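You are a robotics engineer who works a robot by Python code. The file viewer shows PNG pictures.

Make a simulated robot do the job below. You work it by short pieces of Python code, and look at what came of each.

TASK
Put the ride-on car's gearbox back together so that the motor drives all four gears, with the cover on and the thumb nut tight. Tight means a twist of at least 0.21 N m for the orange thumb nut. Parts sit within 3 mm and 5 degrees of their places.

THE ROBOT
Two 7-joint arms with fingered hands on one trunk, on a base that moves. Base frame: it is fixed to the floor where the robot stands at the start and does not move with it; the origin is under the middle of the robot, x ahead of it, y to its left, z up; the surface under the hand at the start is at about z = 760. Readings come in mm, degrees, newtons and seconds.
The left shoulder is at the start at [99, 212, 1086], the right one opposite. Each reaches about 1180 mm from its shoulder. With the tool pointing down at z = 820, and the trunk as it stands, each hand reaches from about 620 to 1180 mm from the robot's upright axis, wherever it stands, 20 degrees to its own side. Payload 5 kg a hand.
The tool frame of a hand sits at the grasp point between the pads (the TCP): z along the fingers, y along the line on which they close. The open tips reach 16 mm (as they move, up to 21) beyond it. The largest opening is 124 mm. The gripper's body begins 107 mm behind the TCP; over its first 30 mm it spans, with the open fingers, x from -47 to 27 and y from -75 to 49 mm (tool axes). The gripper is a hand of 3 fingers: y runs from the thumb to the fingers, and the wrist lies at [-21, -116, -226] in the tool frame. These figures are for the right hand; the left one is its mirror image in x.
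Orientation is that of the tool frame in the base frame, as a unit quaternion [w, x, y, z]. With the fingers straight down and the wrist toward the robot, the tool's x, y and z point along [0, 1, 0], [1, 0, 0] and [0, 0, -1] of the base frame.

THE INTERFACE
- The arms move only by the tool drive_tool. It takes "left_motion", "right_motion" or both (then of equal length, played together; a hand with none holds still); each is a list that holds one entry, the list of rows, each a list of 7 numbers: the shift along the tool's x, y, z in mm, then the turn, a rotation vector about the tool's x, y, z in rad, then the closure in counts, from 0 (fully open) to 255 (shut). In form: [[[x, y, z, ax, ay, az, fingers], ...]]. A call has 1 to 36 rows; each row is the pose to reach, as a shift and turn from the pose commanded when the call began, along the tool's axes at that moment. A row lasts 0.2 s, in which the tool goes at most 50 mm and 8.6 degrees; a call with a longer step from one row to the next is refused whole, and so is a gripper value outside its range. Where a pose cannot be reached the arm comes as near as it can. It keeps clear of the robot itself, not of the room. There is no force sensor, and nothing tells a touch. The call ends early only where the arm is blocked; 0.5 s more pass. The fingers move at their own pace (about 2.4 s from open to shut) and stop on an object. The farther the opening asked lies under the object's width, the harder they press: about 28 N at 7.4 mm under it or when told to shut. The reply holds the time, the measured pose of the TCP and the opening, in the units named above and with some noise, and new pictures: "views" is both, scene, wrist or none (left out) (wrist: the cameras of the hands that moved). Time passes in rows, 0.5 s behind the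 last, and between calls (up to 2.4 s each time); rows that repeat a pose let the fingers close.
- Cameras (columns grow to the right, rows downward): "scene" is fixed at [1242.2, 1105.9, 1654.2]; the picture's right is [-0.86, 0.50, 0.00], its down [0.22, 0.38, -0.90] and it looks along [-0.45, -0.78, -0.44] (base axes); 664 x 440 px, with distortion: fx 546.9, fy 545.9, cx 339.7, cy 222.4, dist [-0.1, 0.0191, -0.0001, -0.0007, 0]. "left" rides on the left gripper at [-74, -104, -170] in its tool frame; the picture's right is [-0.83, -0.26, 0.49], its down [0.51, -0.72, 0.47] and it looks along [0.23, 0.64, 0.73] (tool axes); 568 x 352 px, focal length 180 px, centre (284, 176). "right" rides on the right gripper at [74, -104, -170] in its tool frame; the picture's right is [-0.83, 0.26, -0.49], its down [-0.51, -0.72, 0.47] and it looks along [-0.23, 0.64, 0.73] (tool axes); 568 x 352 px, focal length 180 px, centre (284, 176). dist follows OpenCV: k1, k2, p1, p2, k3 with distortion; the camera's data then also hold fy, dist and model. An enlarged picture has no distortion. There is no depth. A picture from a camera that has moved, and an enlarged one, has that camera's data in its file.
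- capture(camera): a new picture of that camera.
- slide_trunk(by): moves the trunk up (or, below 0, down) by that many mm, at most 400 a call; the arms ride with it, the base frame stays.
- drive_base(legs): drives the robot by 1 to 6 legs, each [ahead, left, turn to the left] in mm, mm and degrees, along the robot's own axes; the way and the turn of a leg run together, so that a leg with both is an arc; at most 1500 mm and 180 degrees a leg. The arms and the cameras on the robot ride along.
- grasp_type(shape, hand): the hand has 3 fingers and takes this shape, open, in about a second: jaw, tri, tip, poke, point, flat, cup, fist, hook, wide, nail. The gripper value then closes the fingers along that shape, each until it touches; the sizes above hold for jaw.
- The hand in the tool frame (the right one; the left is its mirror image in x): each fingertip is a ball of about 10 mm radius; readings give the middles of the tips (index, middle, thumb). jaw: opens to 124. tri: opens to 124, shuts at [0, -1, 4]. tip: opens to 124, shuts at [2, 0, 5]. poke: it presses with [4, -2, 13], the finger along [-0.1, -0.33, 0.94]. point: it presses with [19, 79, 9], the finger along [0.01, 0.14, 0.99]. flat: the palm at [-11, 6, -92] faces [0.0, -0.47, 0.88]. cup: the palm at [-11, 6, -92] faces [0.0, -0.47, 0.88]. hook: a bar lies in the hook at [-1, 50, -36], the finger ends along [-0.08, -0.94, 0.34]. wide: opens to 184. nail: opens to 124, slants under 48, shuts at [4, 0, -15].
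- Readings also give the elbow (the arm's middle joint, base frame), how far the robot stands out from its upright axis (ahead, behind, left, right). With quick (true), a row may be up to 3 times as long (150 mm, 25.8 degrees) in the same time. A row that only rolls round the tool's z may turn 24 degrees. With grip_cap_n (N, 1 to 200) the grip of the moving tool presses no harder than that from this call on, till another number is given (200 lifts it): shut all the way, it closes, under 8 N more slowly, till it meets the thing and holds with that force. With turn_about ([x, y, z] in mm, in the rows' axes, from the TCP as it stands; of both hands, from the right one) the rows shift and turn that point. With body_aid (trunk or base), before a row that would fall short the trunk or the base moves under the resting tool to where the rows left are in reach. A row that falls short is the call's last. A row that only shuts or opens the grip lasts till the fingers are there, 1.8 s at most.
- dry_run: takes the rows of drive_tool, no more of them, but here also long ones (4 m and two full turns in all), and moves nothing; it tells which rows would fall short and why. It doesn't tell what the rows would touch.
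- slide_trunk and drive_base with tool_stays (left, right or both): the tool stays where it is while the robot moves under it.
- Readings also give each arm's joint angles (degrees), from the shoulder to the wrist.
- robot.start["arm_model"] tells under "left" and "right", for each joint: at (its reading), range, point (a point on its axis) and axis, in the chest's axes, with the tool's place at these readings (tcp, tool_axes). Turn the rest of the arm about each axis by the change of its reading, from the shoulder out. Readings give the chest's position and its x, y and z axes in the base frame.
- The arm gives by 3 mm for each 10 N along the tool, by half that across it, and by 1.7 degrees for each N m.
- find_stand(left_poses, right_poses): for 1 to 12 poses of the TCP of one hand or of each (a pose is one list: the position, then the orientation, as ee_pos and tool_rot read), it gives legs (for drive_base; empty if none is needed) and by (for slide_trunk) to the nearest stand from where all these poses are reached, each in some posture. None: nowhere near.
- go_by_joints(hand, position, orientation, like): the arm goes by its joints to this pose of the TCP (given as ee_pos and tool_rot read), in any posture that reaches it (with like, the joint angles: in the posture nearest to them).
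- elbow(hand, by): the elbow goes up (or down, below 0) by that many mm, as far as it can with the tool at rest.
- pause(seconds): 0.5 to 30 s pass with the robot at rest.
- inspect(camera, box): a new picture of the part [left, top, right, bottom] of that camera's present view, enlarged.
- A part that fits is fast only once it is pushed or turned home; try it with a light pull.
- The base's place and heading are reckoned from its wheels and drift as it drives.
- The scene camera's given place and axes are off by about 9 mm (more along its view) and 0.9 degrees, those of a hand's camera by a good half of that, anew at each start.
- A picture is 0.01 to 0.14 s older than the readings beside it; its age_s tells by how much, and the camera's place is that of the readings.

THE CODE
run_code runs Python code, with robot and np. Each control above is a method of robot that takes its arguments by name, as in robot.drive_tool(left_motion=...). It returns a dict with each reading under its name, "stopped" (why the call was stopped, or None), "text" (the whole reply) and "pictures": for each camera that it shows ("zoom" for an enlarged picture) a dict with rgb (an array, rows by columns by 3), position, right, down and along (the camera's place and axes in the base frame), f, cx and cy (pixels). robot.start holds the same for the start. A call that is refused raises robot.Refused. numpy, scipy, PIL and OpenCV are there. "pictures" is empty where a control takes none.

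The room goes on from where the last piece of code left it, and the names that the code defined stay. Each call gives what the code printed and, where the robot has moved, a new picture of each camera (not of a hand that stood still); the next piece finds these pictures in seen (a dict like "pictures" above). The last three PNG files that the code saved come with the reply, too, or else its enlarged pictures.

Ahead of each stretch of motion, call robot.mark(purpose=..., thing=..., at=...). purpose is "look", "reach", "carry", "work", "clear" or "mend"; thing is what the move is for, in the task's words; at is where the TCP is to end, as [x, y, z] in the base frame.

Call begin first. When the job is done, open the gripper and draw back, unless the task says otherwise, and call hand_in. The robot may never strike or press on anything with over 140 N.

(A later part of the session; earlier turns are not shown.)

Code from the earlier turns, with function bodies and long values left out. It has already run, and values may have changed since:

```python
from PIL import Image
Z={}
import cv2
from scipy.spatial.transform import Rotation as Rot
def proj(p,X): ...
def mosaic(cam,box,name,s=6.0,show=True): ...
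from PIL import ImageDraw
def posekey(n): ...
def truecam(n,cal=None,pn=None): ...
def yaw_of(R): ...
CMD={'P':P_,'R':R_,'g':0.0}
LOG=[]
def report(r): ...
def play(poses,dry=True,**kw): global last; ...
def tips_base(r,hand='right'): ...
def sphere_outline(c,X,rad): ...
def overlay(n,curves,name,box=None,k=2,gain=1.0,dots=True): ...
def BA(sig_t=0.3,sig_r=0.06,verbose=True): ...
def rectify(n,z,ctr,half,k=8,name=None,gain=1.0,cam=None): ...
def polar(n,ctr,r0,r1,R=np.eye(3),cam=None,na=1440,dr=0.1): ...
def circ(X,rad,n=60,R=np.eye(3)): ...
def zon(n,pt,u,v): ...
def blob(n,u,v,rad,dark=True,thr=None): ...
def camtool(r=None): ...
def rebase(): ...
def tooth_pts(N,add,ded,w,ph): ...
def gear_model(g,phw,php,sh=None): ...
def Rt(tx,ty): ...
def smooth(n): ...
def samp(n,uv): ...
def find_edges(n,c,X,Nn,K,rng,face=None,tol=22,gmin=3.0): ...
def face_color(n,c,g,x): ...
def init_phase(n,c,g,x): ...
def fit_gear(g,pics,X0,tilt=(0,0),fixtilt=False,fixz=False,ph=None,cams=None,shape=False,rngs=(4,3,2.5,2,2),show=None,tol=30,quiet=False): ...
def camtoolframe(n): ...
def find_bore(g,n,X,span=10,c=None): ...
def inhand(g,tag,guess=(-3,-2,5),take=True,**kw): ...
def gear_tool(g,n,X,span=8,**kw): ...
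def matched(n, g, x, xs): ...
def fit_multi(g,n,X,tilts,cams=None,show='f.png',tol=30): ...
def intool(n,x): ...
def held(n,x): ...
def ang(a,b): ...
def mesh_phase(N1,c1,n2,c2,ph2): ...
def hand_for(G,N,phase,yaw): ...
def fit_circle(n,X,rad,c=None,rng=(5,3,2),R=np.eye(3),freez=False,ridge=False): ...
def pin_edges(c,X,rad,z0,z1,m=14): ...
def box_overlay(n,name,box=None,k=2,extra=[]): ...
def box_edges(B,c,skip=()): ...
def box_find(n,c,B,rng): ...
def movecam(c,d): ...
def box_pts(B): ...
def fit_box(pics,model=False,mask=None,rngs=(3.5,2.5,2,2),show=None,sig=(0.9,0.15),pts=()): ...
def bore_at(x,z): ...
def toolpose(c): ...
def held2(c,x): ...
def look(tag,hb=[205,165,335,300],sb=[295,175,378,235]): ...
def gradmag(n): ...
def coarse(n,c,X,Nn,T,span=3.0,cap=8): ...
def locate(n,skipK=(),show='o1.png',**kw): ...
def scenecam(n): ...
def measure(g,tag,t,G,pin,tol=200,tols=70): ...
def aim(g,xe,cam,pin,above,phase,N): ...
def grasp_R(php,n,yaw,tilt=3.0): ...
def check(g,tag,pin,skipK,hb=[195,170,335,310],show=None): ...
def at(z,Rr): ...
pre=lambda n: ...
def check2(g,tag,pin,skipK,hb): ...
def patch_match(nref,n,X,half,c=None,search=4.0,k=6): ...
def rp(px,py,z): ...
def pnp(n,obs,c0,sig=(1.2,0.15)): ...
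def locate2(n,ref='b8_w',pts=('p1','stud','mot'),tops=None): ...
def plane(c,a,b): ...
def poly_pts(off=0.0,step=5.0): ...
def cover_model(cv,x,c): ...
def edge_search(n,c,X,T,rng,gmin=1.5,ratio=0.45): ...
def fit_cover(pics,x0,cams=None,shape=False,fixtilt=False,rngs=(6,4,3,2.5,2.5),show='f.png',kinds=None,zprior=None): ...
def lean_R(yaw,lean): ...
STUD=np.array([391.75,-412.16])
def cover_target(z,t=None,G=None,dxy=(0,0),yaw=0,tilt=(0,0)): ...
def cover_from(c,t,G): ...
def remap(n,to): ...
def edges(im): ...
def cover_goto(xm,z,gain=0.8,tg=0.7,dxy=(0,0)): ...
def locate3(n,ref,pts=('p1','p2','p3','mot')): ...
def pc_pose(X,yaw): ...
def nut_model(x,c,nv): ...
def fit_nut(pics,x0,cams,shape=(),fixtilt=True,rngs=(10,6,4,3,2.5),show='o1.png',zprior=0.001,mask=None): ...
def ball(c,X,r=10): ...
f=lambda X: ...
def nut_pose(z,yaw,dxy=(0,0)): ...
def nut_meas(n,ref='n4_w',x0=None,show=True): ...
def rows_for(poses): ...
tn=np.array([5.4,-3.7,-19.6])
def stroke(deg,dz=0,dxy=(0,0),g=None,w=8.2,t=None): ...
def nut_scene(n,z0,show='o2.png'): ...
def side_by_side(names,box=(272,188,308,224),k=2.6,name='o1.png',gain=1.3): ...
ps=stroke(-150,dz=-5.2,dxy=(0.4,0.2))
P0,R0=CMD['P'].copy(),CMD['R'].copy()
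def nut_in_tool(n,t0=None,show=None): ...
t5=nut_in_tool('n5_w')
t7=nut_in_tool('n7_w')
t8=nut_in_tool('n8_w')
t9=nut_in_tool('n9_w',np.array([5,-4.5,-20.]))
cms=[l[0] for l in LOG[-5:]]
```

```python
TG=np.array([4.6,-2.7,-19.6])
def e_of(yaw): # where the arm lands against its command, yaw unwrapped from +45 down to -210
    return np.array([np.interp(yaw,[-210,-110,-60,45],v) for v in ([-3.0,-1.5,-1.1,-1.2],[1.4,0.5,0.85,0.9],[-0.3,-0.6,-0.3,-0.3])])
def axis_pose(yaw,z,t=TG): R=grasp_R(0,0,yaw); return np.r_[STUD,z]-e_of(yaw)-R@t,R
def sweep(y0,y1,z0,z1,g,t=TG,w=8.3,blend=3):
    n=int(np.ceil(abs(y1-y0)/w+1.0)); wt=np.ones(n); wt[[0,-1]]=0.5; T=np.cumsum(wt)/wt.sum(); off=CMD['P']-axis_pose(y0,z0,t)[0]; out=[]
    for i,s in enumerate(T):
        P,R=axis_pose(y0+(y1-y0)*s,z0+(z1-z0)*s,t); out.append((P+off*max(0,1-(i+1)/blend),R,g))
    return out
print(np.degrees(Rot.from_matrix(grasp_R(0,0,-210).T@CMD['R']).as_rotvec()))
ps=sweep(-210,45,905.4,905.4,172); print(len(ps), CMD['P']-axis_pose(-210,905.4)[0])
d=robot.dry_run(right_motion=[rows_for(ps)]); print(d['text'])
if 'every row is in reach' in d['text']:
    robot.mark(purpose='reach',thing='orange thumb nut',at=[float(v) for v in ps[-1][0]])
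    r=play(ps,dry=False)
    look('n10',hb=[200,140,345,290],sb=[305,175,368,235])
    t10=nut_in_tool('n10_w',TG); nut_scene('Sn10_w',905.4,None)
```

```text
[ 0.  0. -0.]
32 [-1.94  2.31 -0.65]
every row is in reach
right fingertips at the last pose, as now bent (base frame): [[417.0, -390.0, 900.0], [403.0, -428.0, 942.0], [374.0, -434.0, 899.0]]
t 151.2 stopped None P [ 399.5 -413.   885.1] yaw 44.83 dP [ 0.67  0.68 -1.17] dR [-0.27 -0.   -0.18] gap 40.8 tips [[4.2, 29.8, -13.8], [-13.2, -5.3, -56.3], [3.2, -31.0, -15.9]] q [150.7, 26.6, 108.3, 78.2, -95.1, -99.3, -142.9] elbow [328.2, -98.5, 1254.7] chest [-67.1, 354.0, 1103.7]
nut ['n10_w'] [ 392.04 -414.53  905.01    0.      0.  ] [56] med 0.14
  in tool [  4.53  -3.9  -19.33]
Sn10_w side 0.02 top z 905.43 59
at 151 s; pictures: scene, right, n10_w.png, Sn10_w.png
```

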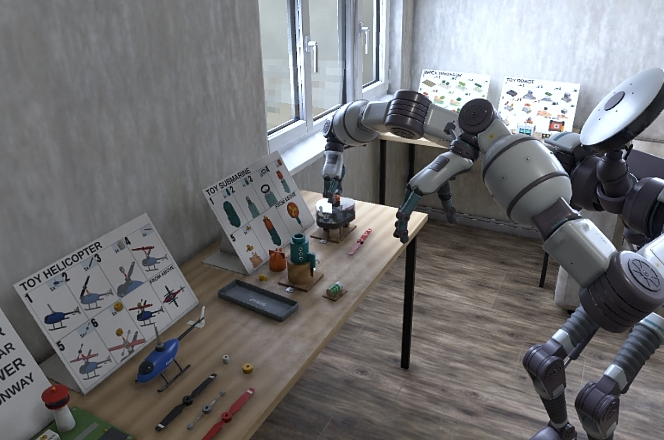

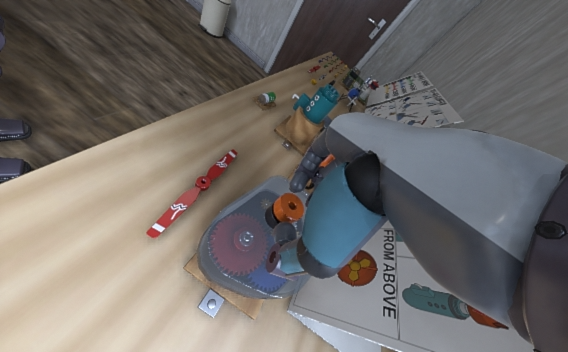

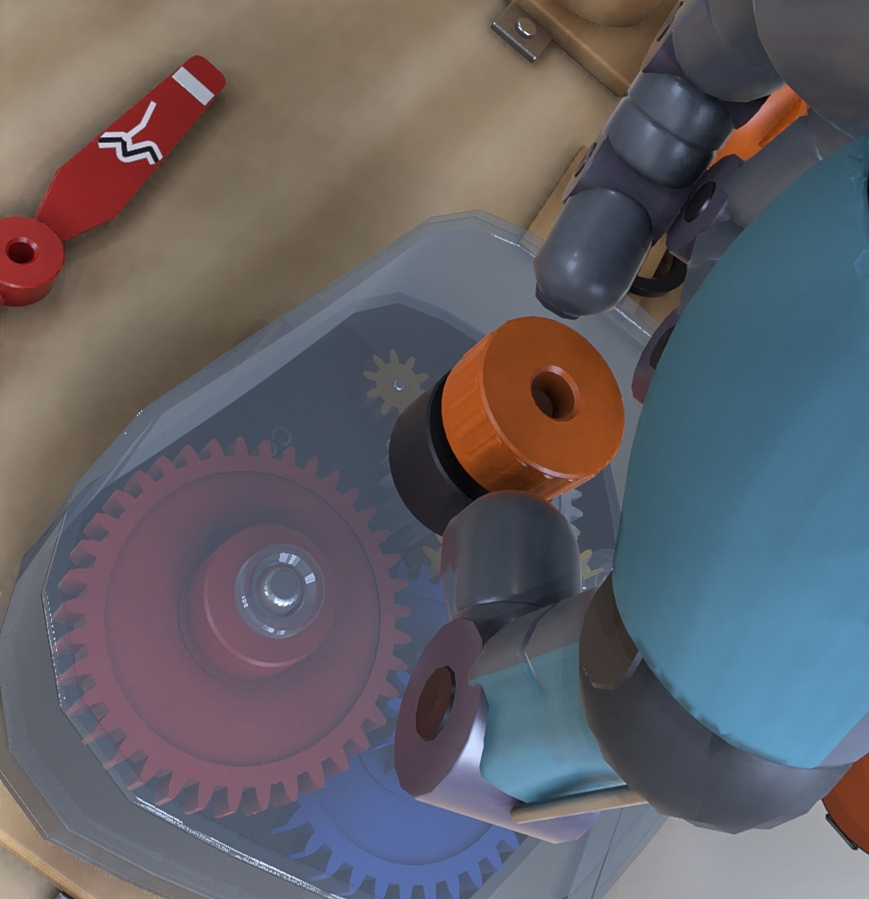

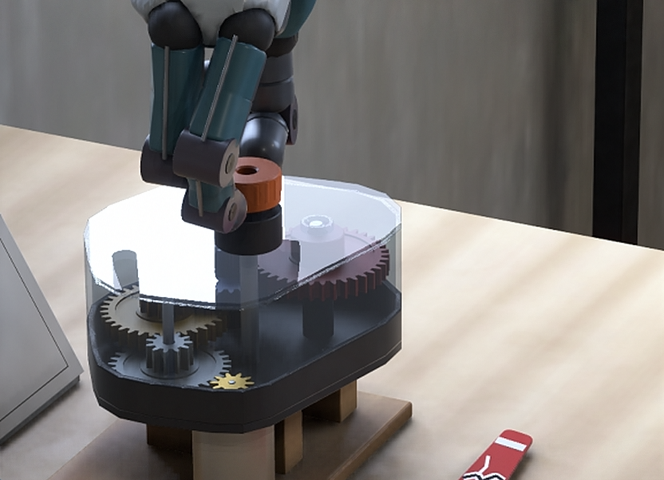

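```python
TG=np.array([4.7,-3.4,-19.4])
P0,R0=CMD['P'].copy(),CMD['R'].copy()
ps=[(P0,R0,255),(P0,R0,255)]+sweep(45,-105,905.4,902.3,255,t=TG,blend=6)
robot.mark(purpose='work',thing='orange thumb nut',at=[float(v) for v in ps[-1][0]])
r=play(ps,dry=True,grip_cap_n=20)
look('n11',hb=[200,140,345,290],sb=[305,175,368,235])
t11=nut_in_tool('n11_w',TG); nut_scene('Sn11_w',902.4)
side_by_side(['n10_w','n11_w'],box=(262,180,314,232),k=2.4)
```

```text
dry: every row is in reach
right fingertips at the last pose, as now bent (base frame): [[384.0, -445.0, 898.0], [378.0, -404.0, 939.0], [399.0, -385.0, 896.0]]
t 156.9 stopped None P [ 388.1 -414.3  885.6] yaw -105.06 dP [0.57 1.44 1.93] dR [-0.13 -0.03 -0.06] gap 20.9 tips [[4.7, 18.7, -13.7], [-11.7, -2.7, -72.3], [1.9, -23.8, -16.6]] q [141.8, -4.0, 104.3, 104.1, -113.1, -34.4, 15.3] elbow [412.1, 142.5, 1217.1] chest [-67.6, 355.5, 1104.5]
nut ['n11_w'] [ 393.02 -411.36  904.43    0.      0.  ] [42] med 0.15
  in tool [  4.38  -3.4  -18.56]
Sn11_w side -3.10 top z 901.27 32
at 157 s; pictures: scene, right, Sn11_w.png, o2.png, o1.png
```

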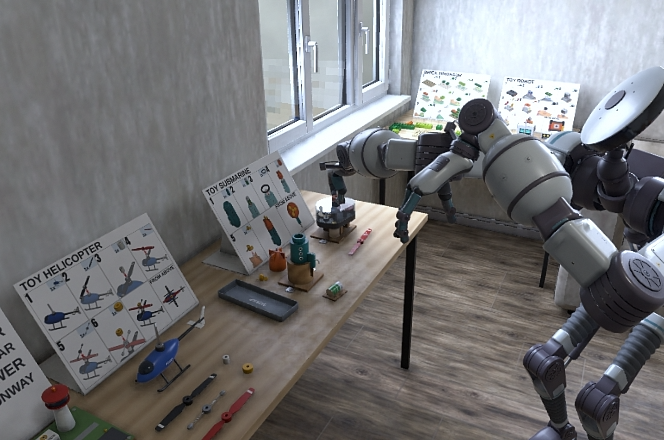

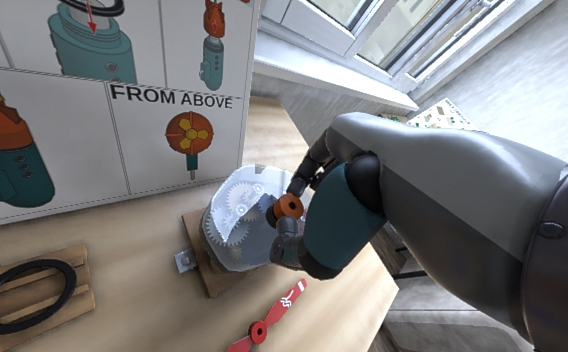

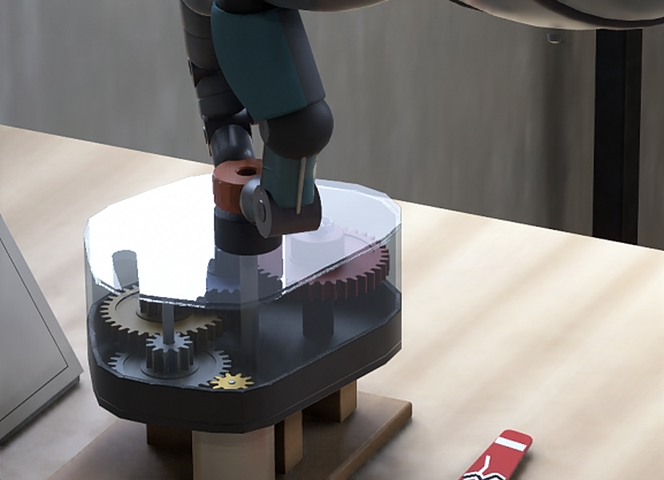

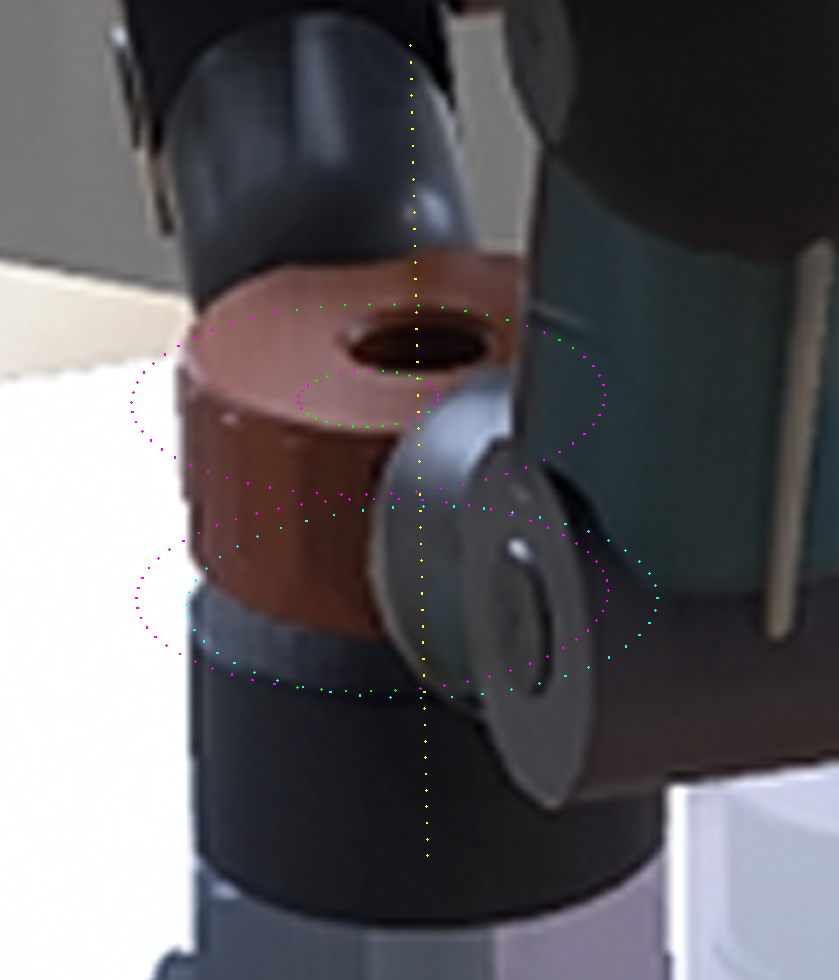

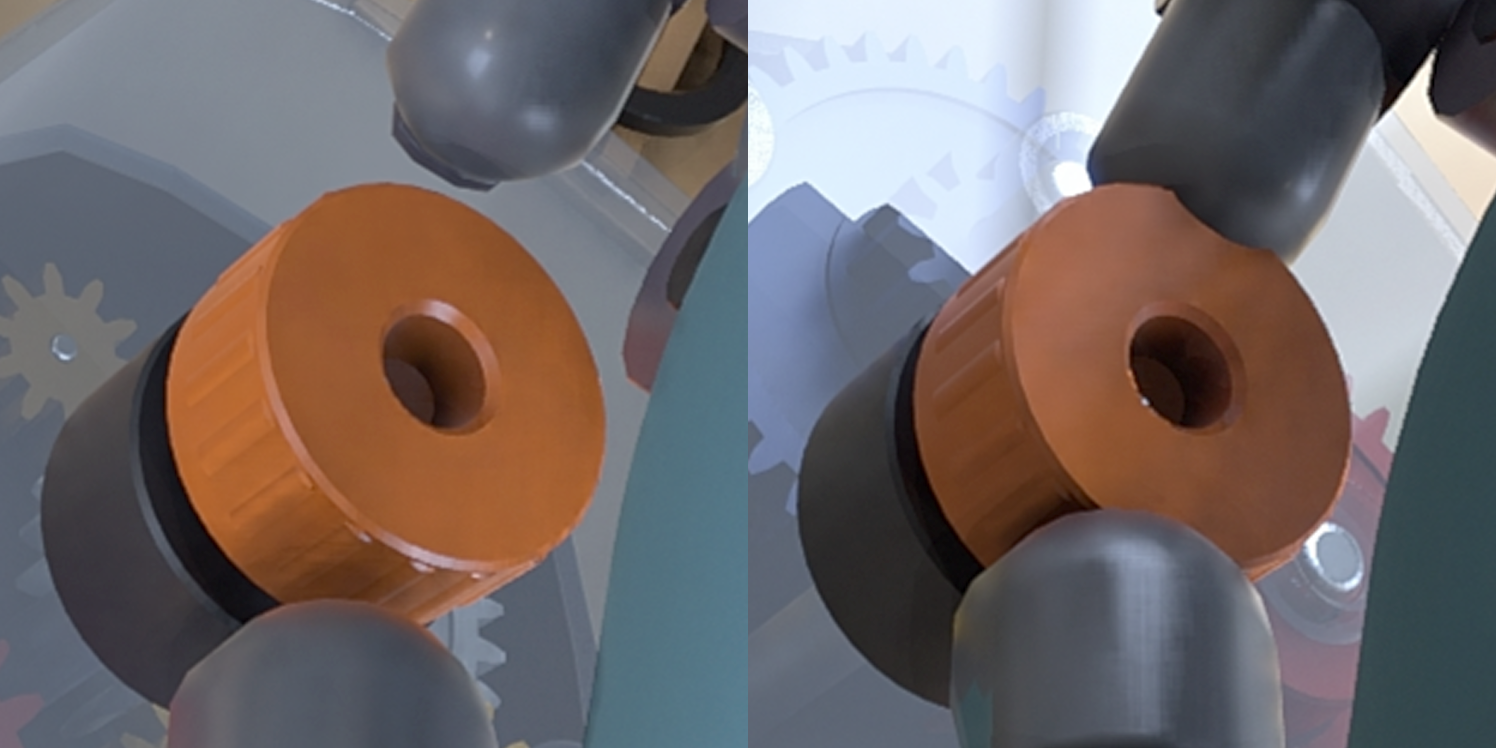

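```python
nut_scene('Sn11_w',904.9,None)
def unwrap(n,t,frame='tool',a0=-150,a1=60,r=14.9,k=5):
    """side of the nut unrolled; angle counted in the tool's yaw frame or in the world"""
    c=truecam(n); P,R=toolpose(c); X0=P+R@t; yw=yaw_of(R); a=np.radians(np.arange(a0,a1,1/k)+180+yw); h=np.arange(-1,14,0.08)
    X=X0+np.stack([r*np.cos(a)[None]+0*h[:,None],r*np.sin(a)[None]+0*h[:,None],-h[:,None]+0*a[None]],-1)
    u=proj(c,X.reshape(-1,3)).reshape(len(h),len(a),2).astype(np.float32)
    return cv2.remap(Z[n]['rgb'],u[...,0],u[...,1],cv2.INTER_CUBIC),yw
ims=[]
for n,t in (('n5_w',t5),('n7_w',t7),('n8_w',t8),('n9_w',t9),('n10_w',t10),('n11_w',t11)):
    im,yw=unwrap(n,t,a0=-130,a1=60,k=7); g=im.astype(np.float32)[...,0]; g=g/cv2.GaussianBlur(g,(0,0),25); g=np.clip(128+(g-1)*900,0,255).astype(np.uint8)
    I=Image.fromarray(g).convert('RGB'); dr=ImageDraw.Draw(I); dr.text((3,3),f'{n} yaw {yw:.1f}',fill=(255,255,0))
    for a in range(-120,60,20): dr.line([(a+130)*7,0,(a+130)*7,10],fill=(0,255,0)); dr.text(((a+130)*7+3,10),str(a),fill=(0,255,0))
    ims.append(np.array(I))
Image.fromarray(np.vstack(ims)).save('o1.png')
```

```text
Sn11_w side 0.21 top z 904.82 56
at 157 s; pictures: o1.png
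```

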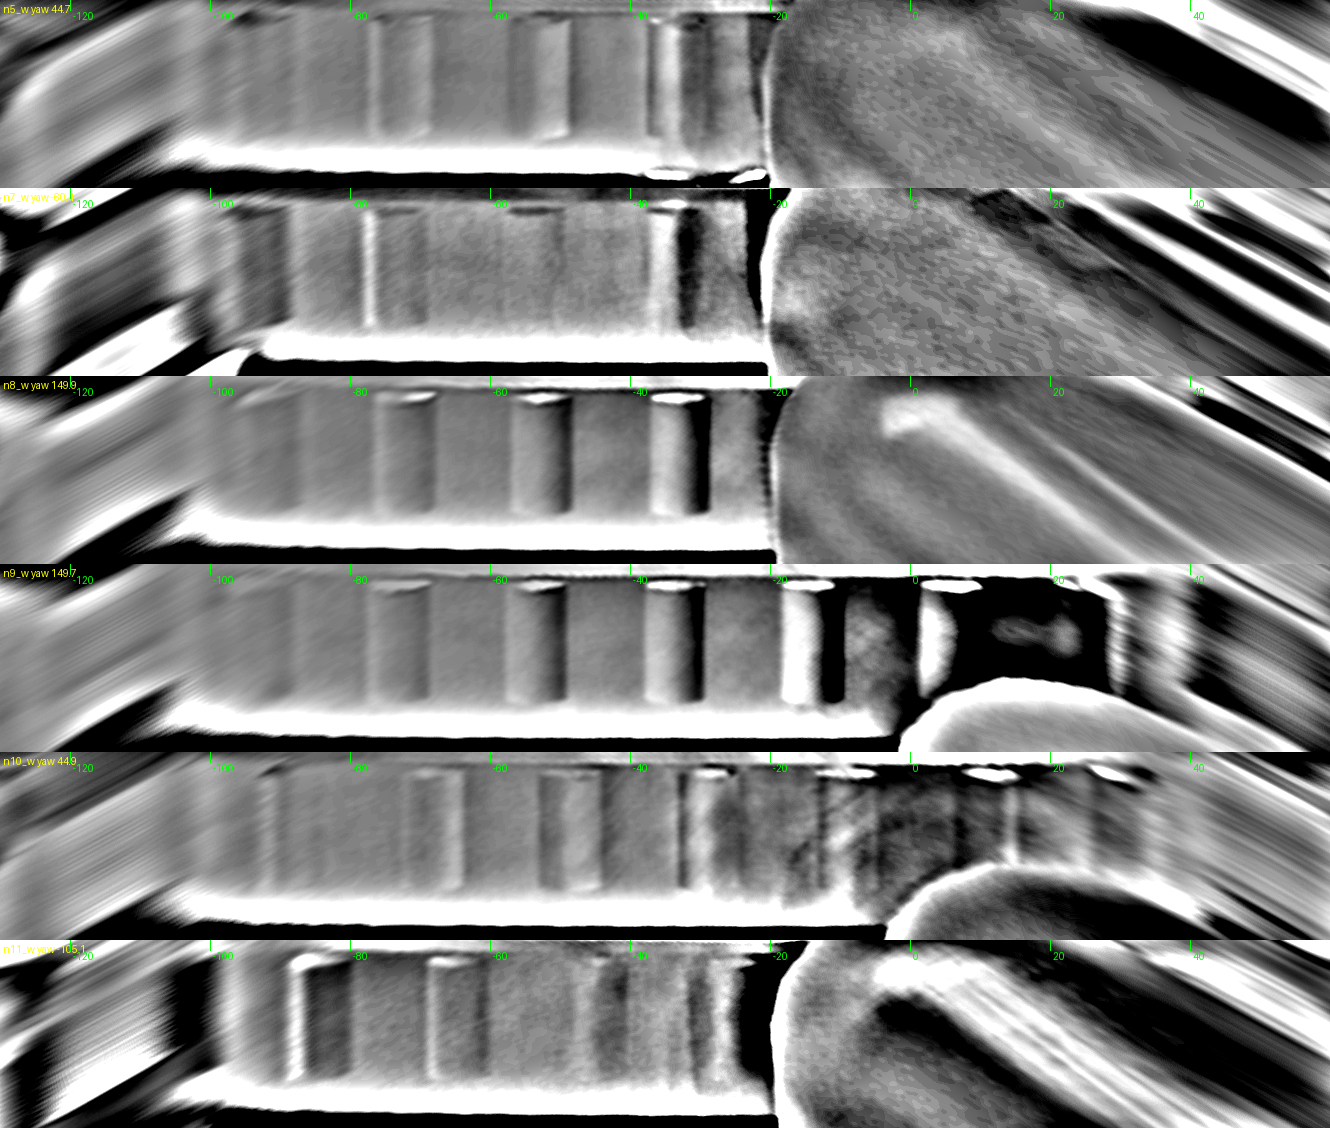

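```python
TG=np.array([4.5,-3.3,-18.8])
ps=sweep(-105,-210,904.5,904.1,255,t=TG,blend=4)
robot.mark(purpose='work',thing='orange thumb nut',at=[float(v) for v in ps[-1][0]])
r=play(ps,dry=True)
def strips(items,name='o1.png'):
    ims=[]
    for n,t in items:
        im,yw=unwrap(n,t,a0=-110,a1=20,k=10); g=im.astype(np.float32)[...,0]; g=g/cv2.GaussianBlur(g,(0,0),30); g=np.clip(128+(g-1)*900,0,255).astype(np.uint8)
        I=Image.fromarray(g).convert('RGB'); dr=ImageDraw.Draw(I); dr.text((3,23),f'{n} yaw {yw:.1f}',fill=(255,255,0))
        for a in range(-100,20,10): dr.line([(a+110)*10,0,(a+110)*10,10],fill=(0,255,0)); dr.text(((a+110)*10+3,10),str(a),fill=(0,255,0))
        ims.append(np.array(I))
    Image.fromarray(np.vstack(ims)).save(name)
TT={'n10_w':t10,'n11_w':t11}
def check(tag,z,prev,show='o2.png'):
    mosaic('right',[230,160,330,260],tag+'_w',show=False); mosaic('scene',[305,175,368,235],'S'+tag+'_w',s=8,show=False)
    TT[tag+'_w']=nut_in_tool(tag+'_w',TG); x=nut_scene('S'+tag+'_w',z,show); strips([(p+'_w',TT[p+'_w']) for p in prev+[tag]]); return x
x=check('n12',904.4,['n10','n11'])
```

```text
dry: every row is in reach
right fingertips at the last pose, as now bent (base frame): [[376.0, -402.0, 899.0], [406.0, -400.0, 956.0], [414.0, -421.0, 899.0]]
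t 160.5 stopped None P [ 394.3 -407.1  885.8] yaw 150.00 dP [1.01 0.42 0.  ] dR [-0.18  0.15  0.01] gap 21.0 tips [[4.7, 18.7, -13.7], [-13.2, -2.5, -72.9], [2.6, -23.7, -15.8]] q [133.5, 16.7, 98.9, 63.2, -132.4, -109.5, 127.9] elbow [393.0, -30.2, 1147.5] chest [-67.9, 355.5, 1104.1]
nut ['n12_w'] [ 395.23 -413.83  904.67   -0.     -0.  ] [43] med 0.19
  in tool [  4.98  -3.39 -19.  ]
Sn12_w side -0.01 top z 904.59 75
at 160 s; pictures: scene, right, o2.png, o1.png
```

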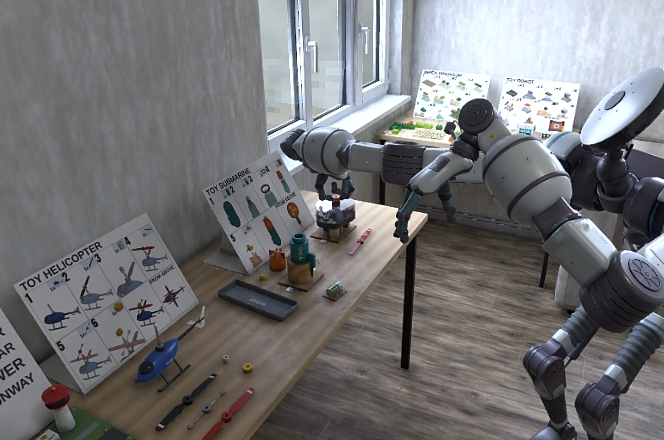

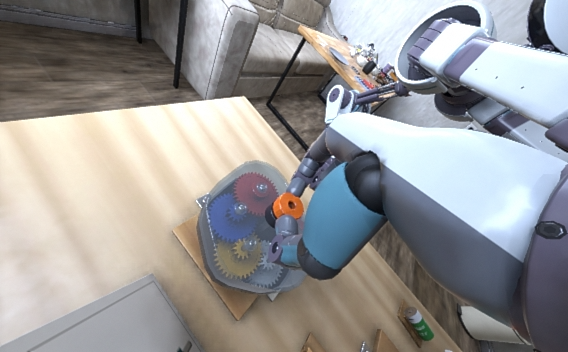

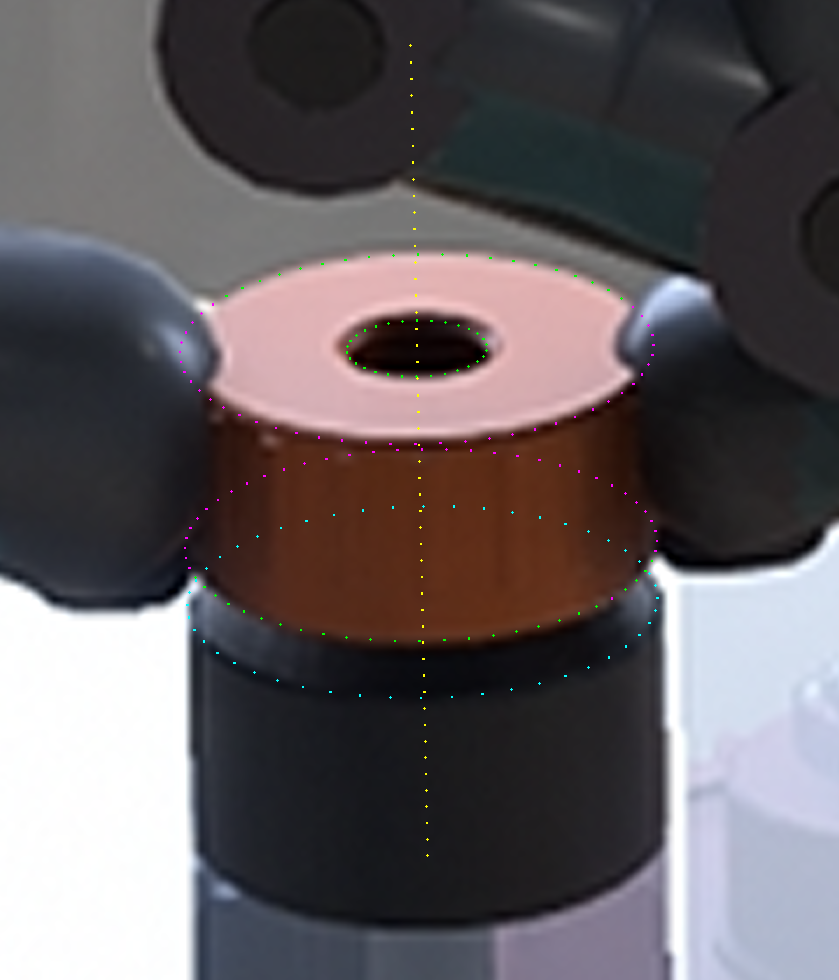

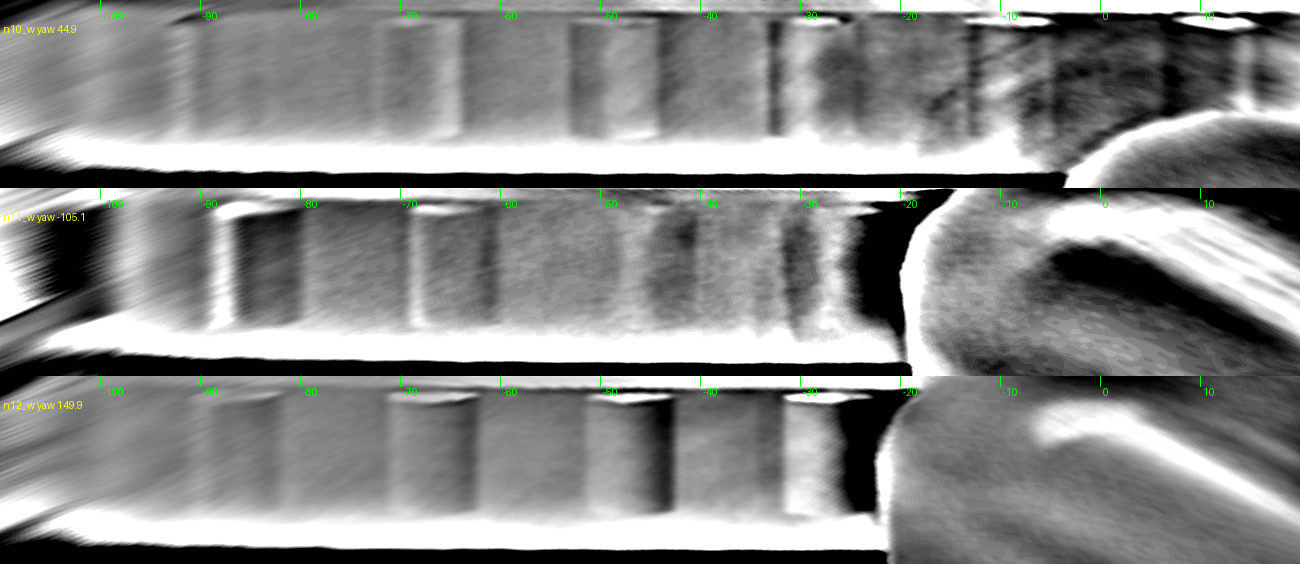

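```python
TG=np.array([4.6,-3.1,-19.4]); YA,YB=55,-215; ycur=-210; znut=904.59; k=12
def back(y1=None):
    global ycur,k
    y1=YA if y1 is None else y1
    P0,R0=CMD['P'].copy(),CMD['R'].copy()
    ps=[(P0,R0,172)]+sweep(ycur,y1,znut,znut,172,t=TG,w=8.4)
    d=robot.dry_run(right_motion=[rows_for(ps)])
    if 'every row is in reach' not in d['text']: print(d['text']); return False
    robot.mark(purpose='reach',thing='orange thumb nut',at=[float(v) for v in ps[-1][0]])
    r=play(ps,dry=False); ycur=y1; k+=1
    x=check(f'n{k}',znut,[f'n{k-1}'],show=None); t=TT[f'n{k}_w']
    return (not r['stopped']) and np.abs(t-TG).max()<2.2 and abs(x[1]-znut)<0.3
def forward(y1=None,cap=20,close=True,follow=1.0):
    global ycur,k,znut
    y1=YB if y1 is None else y1
    P0,R0=CMD['P'].copy(),CMD['R'].copy(); dz=follow*1.25*(y1-ycur)/360
    ps=([(P0,R0,255)]*2 if close else [])+sweep(ycur,y1,znut,znut+dz,255,t=TG,w=8.4,blend=6)
    d=robot.dry_run(right_motion=[rows_for(ps)])
    if 'every row is in reach' not in d['text']: print(d['text']); return False
    robot.mark(purpose='work',thing='orange thumb nut',at=[float(v) for v in ps[-1][0]])
    r=play(ps,dry=False,grip_cap_n=cap); ycur=y1; k+=1
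    x=check(f'n{k}',znut+dz,[f'n{k-2}',f'n{k-1}']); print('drop %.2f expected %.2f'%(znut-x[1],-dz)); znut=x[1]
    return not r['stopped']
if back(): forward()
```

```text
t 169.4 stopped None P [ 398.7 -410.9  883.1] yaw 54.72 dP [-0.38  1.43 -2.58] dR [-0.18  0.17 -0.27] gap 40.8 tips [[3.4, 30.3, -16.0], [-12.2, -4.0, -56.8], [2.6, -30.8, -16.0]] q [149.4, 27.5, 108.9, 74.1, -99.2, -103.2, -148.5] elbow [329.1, -108.4, 1244.3] chest [-66.5, 353.7, 1104.2]
nut ['n13_w'] [ 393.17 -414.18  903.59    0.      0.  ] [50] med 0.09
  in tool [  4.06  -5.02 -19.12]
Sn13_w side 0.01 top z 904.49 30
t 178.2 stopped None P [ 395.  -407.1  885.3] yaw 144.76 dP [0.98 0.33 0.56] dR [-0.39  0.18 -0.22] gap 19.8 tips [[6.9, 19.5, -13.6], [-11.1, -3.2, -71.5], [4.1, -22.9, -16.0]] q [134.5, 18.0, 99.6, 62.2, -131.6, -111.6, 132.8] elbow [391.3, -39.0, 1150.2] chest [-65.4, 354.9, 1101.0]
nut ['n14_w'] [ 395.28 -413.08  902.71   -0.     -0.  ] [41] med 0.16
  in tool [  5.15  -4.03 -18.18]
Sn14_w side 0.02 top z 903.63 73
drop 0.96 expected 0.94
at 178 s; pictures: scene, right, o2.png, o1.png
```

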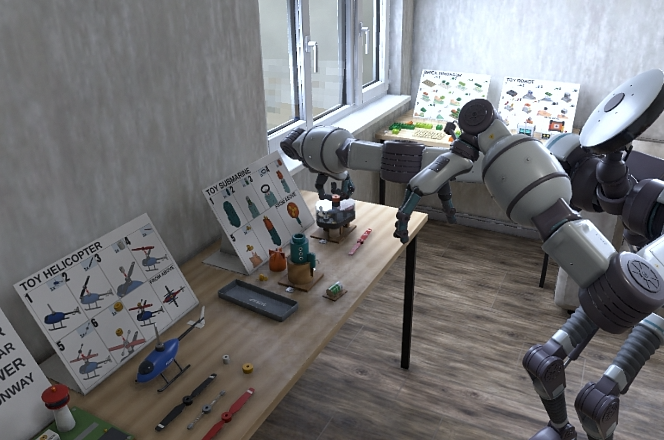

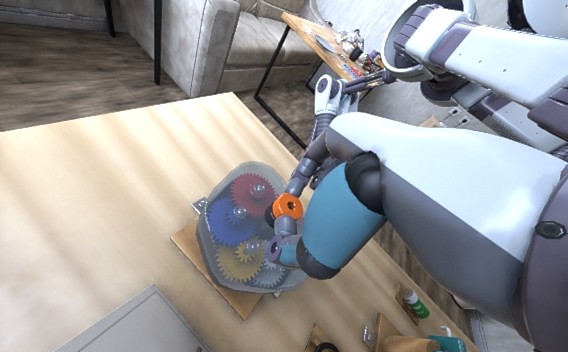

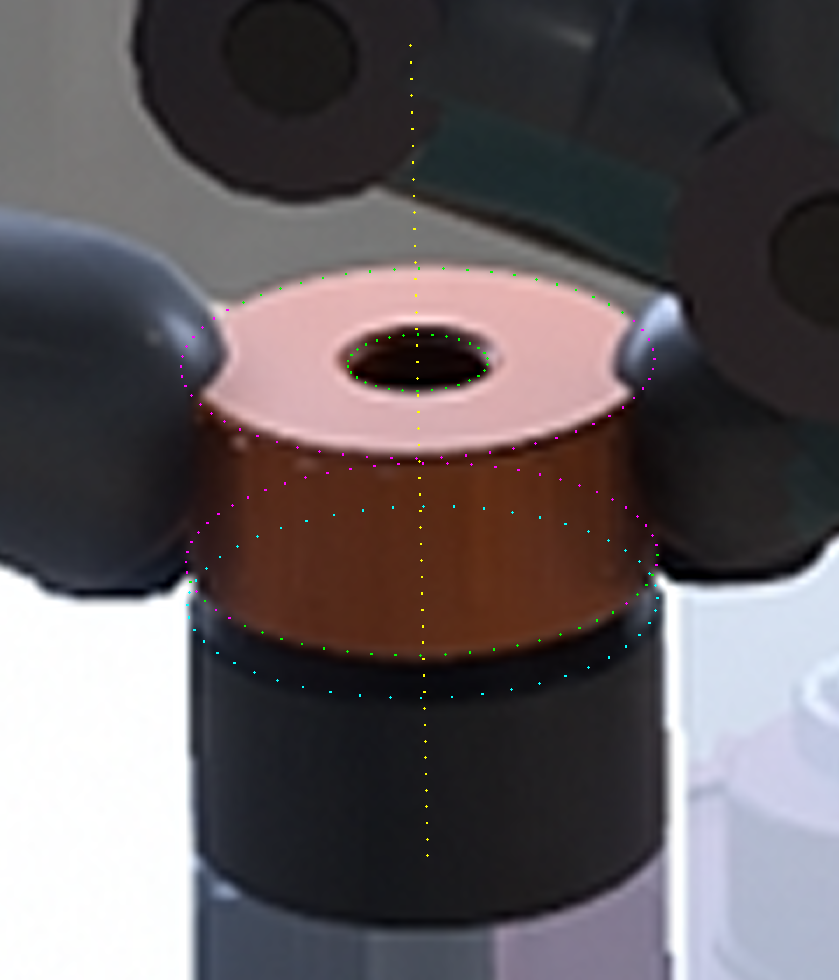

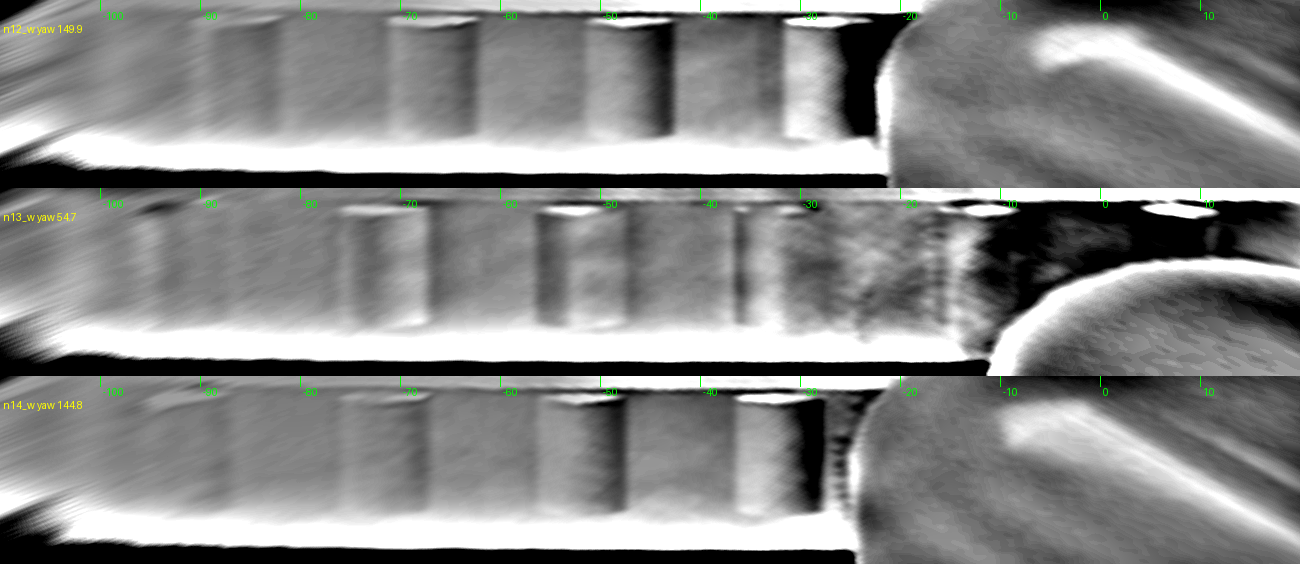

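```python
def e_of(yaw):
    return np.array([np.interp(yaw,[-210,-110,-60,45],v) for v in ([-3.0,-1.5,-1.1,-0.7],[1.4,0.5,0.85,2.0],[-0.3,-0.6,-0.3,-0.3])])
TG=np.array([4.6,-3.1,-20.0])
if back(): forward()
```

```text
t 187.2 stopped None P [ 398.6 -413.3  883.5] yaw 54.94 dP [ 0.01  0.11 -0.62] dR [-0.22  0.42 -0.05] gap 41.0 tips [[4.1, 31.0, -14.2], [-12.4, -4.6, -56.8], [2.6, -31.3, -15.7]] q [149.6, 27.5, 108.5, 73.9, -99.4, -103.5, -148.5] elbow [326.4, -110.9, 1242.0] chest [-66.0, 356.1, 1100.6]
nut ['n15_w'] [ 392.95 -414.89  902.76    0.      0.  ] [54] med 0.09
  in tool [  3.95  -3.39 -19.16]
Sn15_w side 0.07 top z 903.48 33
t 195.7 stopped None P [ 394.8 -407.7  882.4] yaw 144.92 dP [ 0.8  -0.28 -0.78] dR [ 0.13  0.19 -0.08] gap 21.1 tips [[4.6, 18.5, -14.5], [-12.3, -1.5, -71.4], [2.7, -24.1, -15.6]] q [134.4, 18.4, 100.4, 61.6, -131.9, -111.5, 133.2] elbow [391.0, -43.3, 1152.8] chest [-67.4, 355.1, 1103.3]
nut ['n16_w'] [ 396.12 -413.37  901.88   -0.     -0.  ] [42] med 0.17
  in tool [  4.26  -3.39 -19.55]
Sn16_w side -0.05 top z 902.74 73
drop 0.89 expected 0.94
at 196 s; pictures: scene, o2.png, o1.png
```

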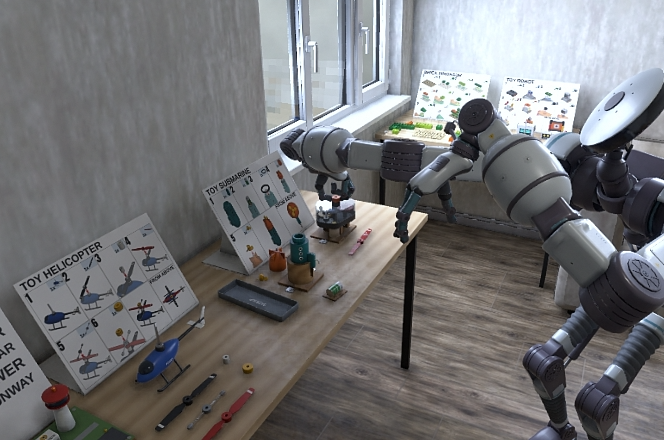

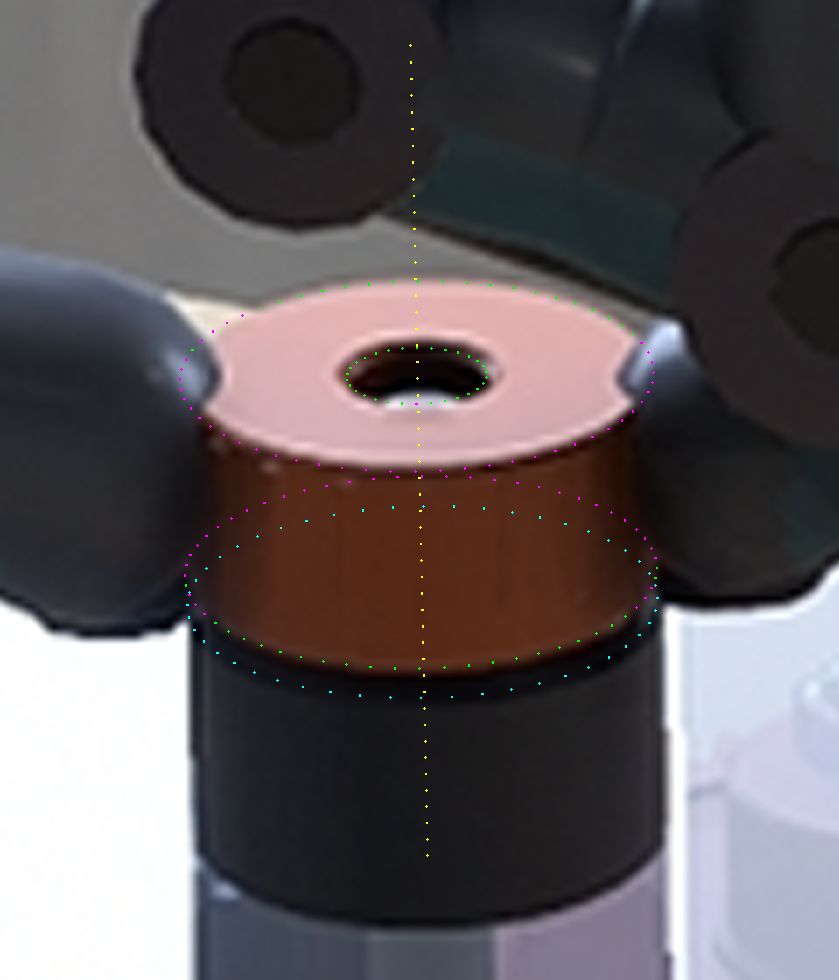

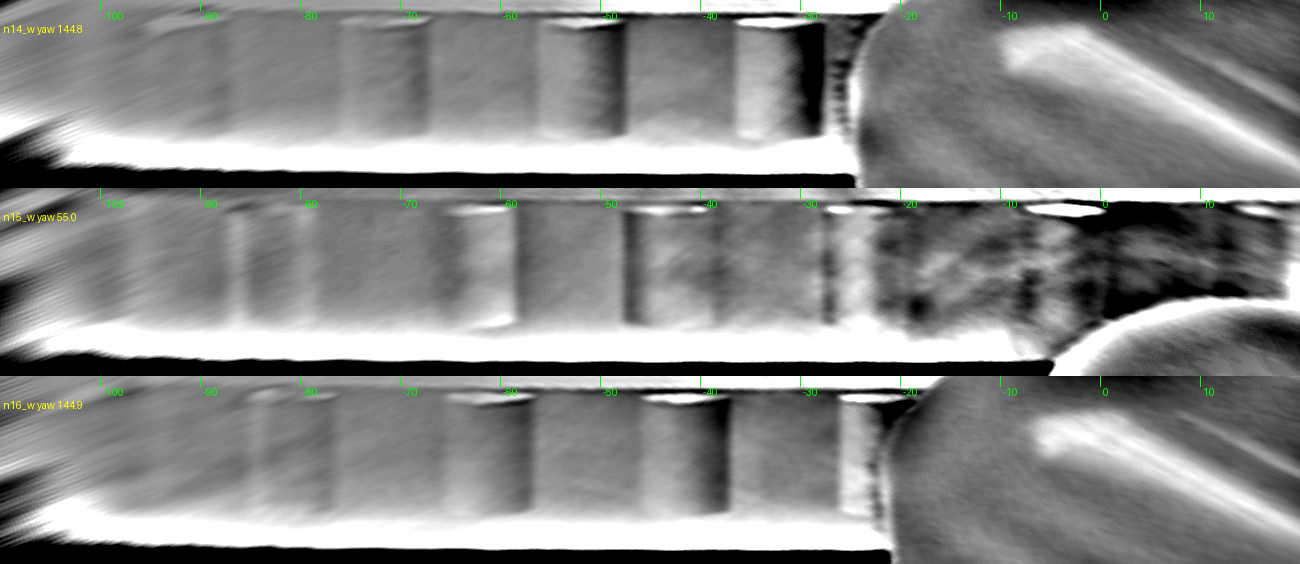

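```python
if back(): forward()
```

```text
t 204.4 stopped None P [ 398.  -413.7  881.1] yaw 54.73 dP [-0.59 -0.29 -2.13] dR [-0.43  0.13 -0.28] gap 40.7 tips [[4.7, 29.7, -14.7], [-12.1, -4.9, -57.3], [2.6, -31.5, -15.7]] q [147.2, 27.0, 107.0, 74.1, -96.5, -105.1, -149.0] elbow [337.1, -105.9, 1229.9] chest [-66.9, 353.5, 1102.5]
nut ['n17_w'] [ 392.72 -413.9   902.89   -0.      0.  ] [56] med 0.11
  in tool [  4.48  -2.8  -20.5 ]
Sn17_w side 0.07 top z 902.64 22
t 212.9 stopped None P [ 394.3 -407.2  881.6] yaw 144.65 dP [ 0.3   0.22 -0.7 ] dR [-0.44  0.29 -0.32] gap 21.6 tips [[4.4, 19.9, -13.8], [-12.0, -3.2, -71.6], [2.4, -22.6, -16.8]] q [134.6, 18.2, 100.6, 61.9, -132.0, -110.9, 133.6] elbow [391.2, -40.1, 1149.4] chest [-65.9, 354.7, 1103.2]
nut ['n18_w'] [ 395.31 -413.72  900.33   -0.     -0.  ] [43] med 0.18
  in tool [  4.47  -3.1  -20.22]
Sn18_w side 0.03 top z 901.70 73
drop 1.04 expected 0.94
at 213 s; pictures: scene, o2.png, o1.png
```

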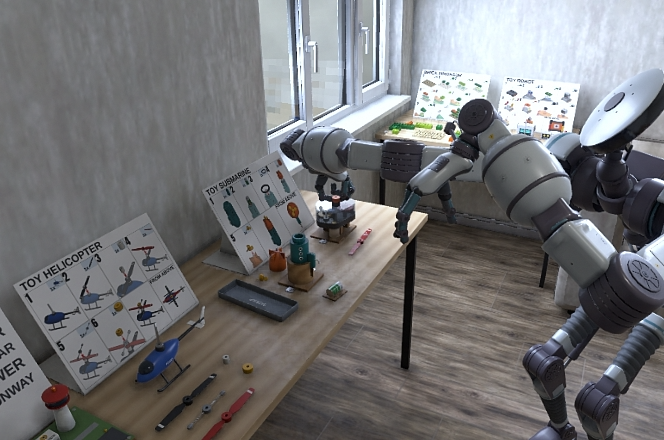

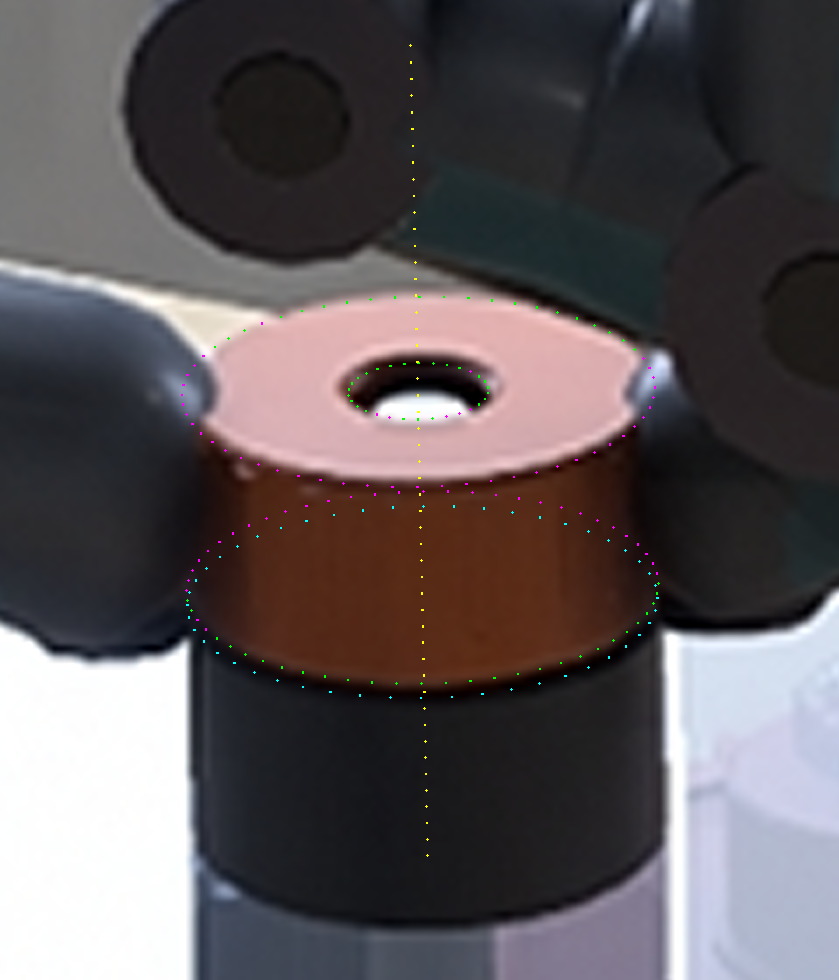

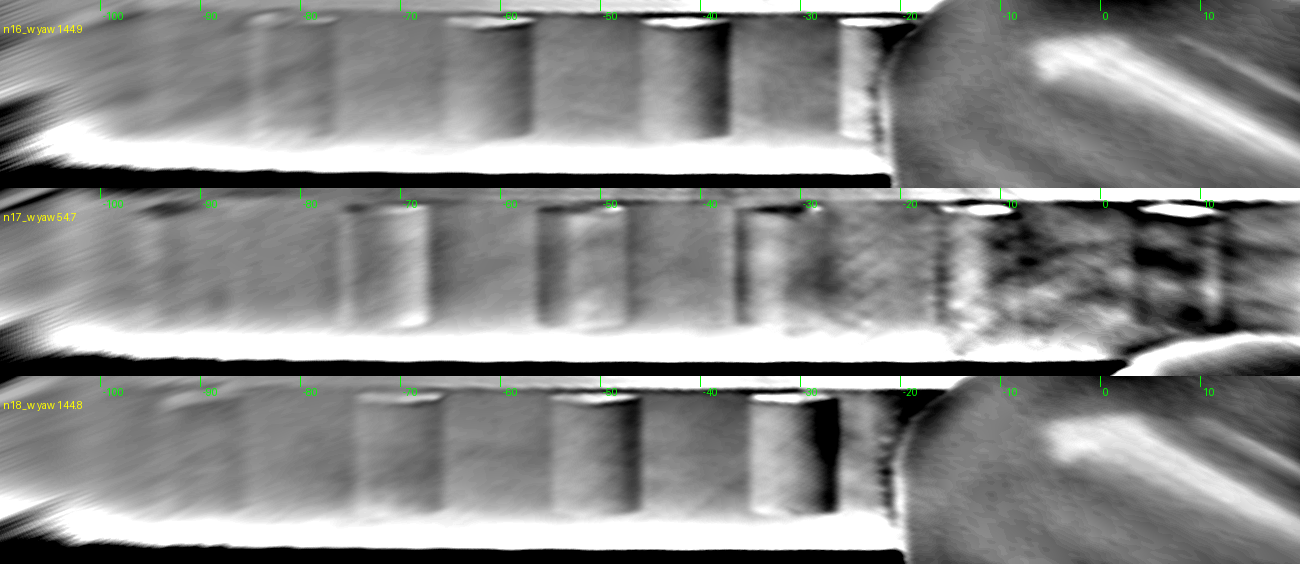

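```python
TG=np.array([4.6,-3.1,-19.7])
if back(): forward(-65)
side_by_side([f'n{k-1}_w',f'n{k}_w'],box=(262,180,314,232),k=2.4,name='o3.png')
```

```text
t 221.8 stopped None P [ 398.3 -412.8  880.7] yaw 54.95 dP [-0.29  0.62 -1.79] dR [-0.22  0.05 -0.06] gap 40.3 tips [[4.1, 30.2, -15.2], [-12.4, -3.6, -56.2], [2.9, -30.8, -15.2]] q [148.5, 27.5, 108.1, 73.8, -98.0, -104.1, -148.8] elbow [331.1, -108.1, 1237.7] chest [-65.9, 355.9, 1101.4]
nut ['n19_w'] [ 393.23 -414.52  902.18    0.      0.  ] [53] med 0.10
  in tool [  4.99  -3.43 -19.9 ]
Sn19_w side 0.01 top z 901.78 24
t 226.8 stopped None P [ 390.1 -416.4  880.5] yaw -65.15 dP [-0.37  2.26 -1.6 ] dR [-0.15 -0.08 -0.15] gap 22.1 tips [[4.9, 18.8, -15.0], [-12.1, -2.8, -71.0], [2.0, -24.2, -17.1]] q [149.9, 2.4, 108.2, 110.6, -67.1, -39.2, -66.0] elbow [387.9, 91.8, 1275.4] chest [-67.5, 355.0, 1105.5]
nut ['n20_w'] [ 393.22 -412.56  901.1     0.     -0.  ] [46] med 0.13
  in tool [  5.15  -3.42 -19.53]
Sn20_w side 0.40 top z 901.25 66
drop 0.45 expected 0.42
at 227 s; pictures: scene, right, o2.png, o1.png, o3.png
```

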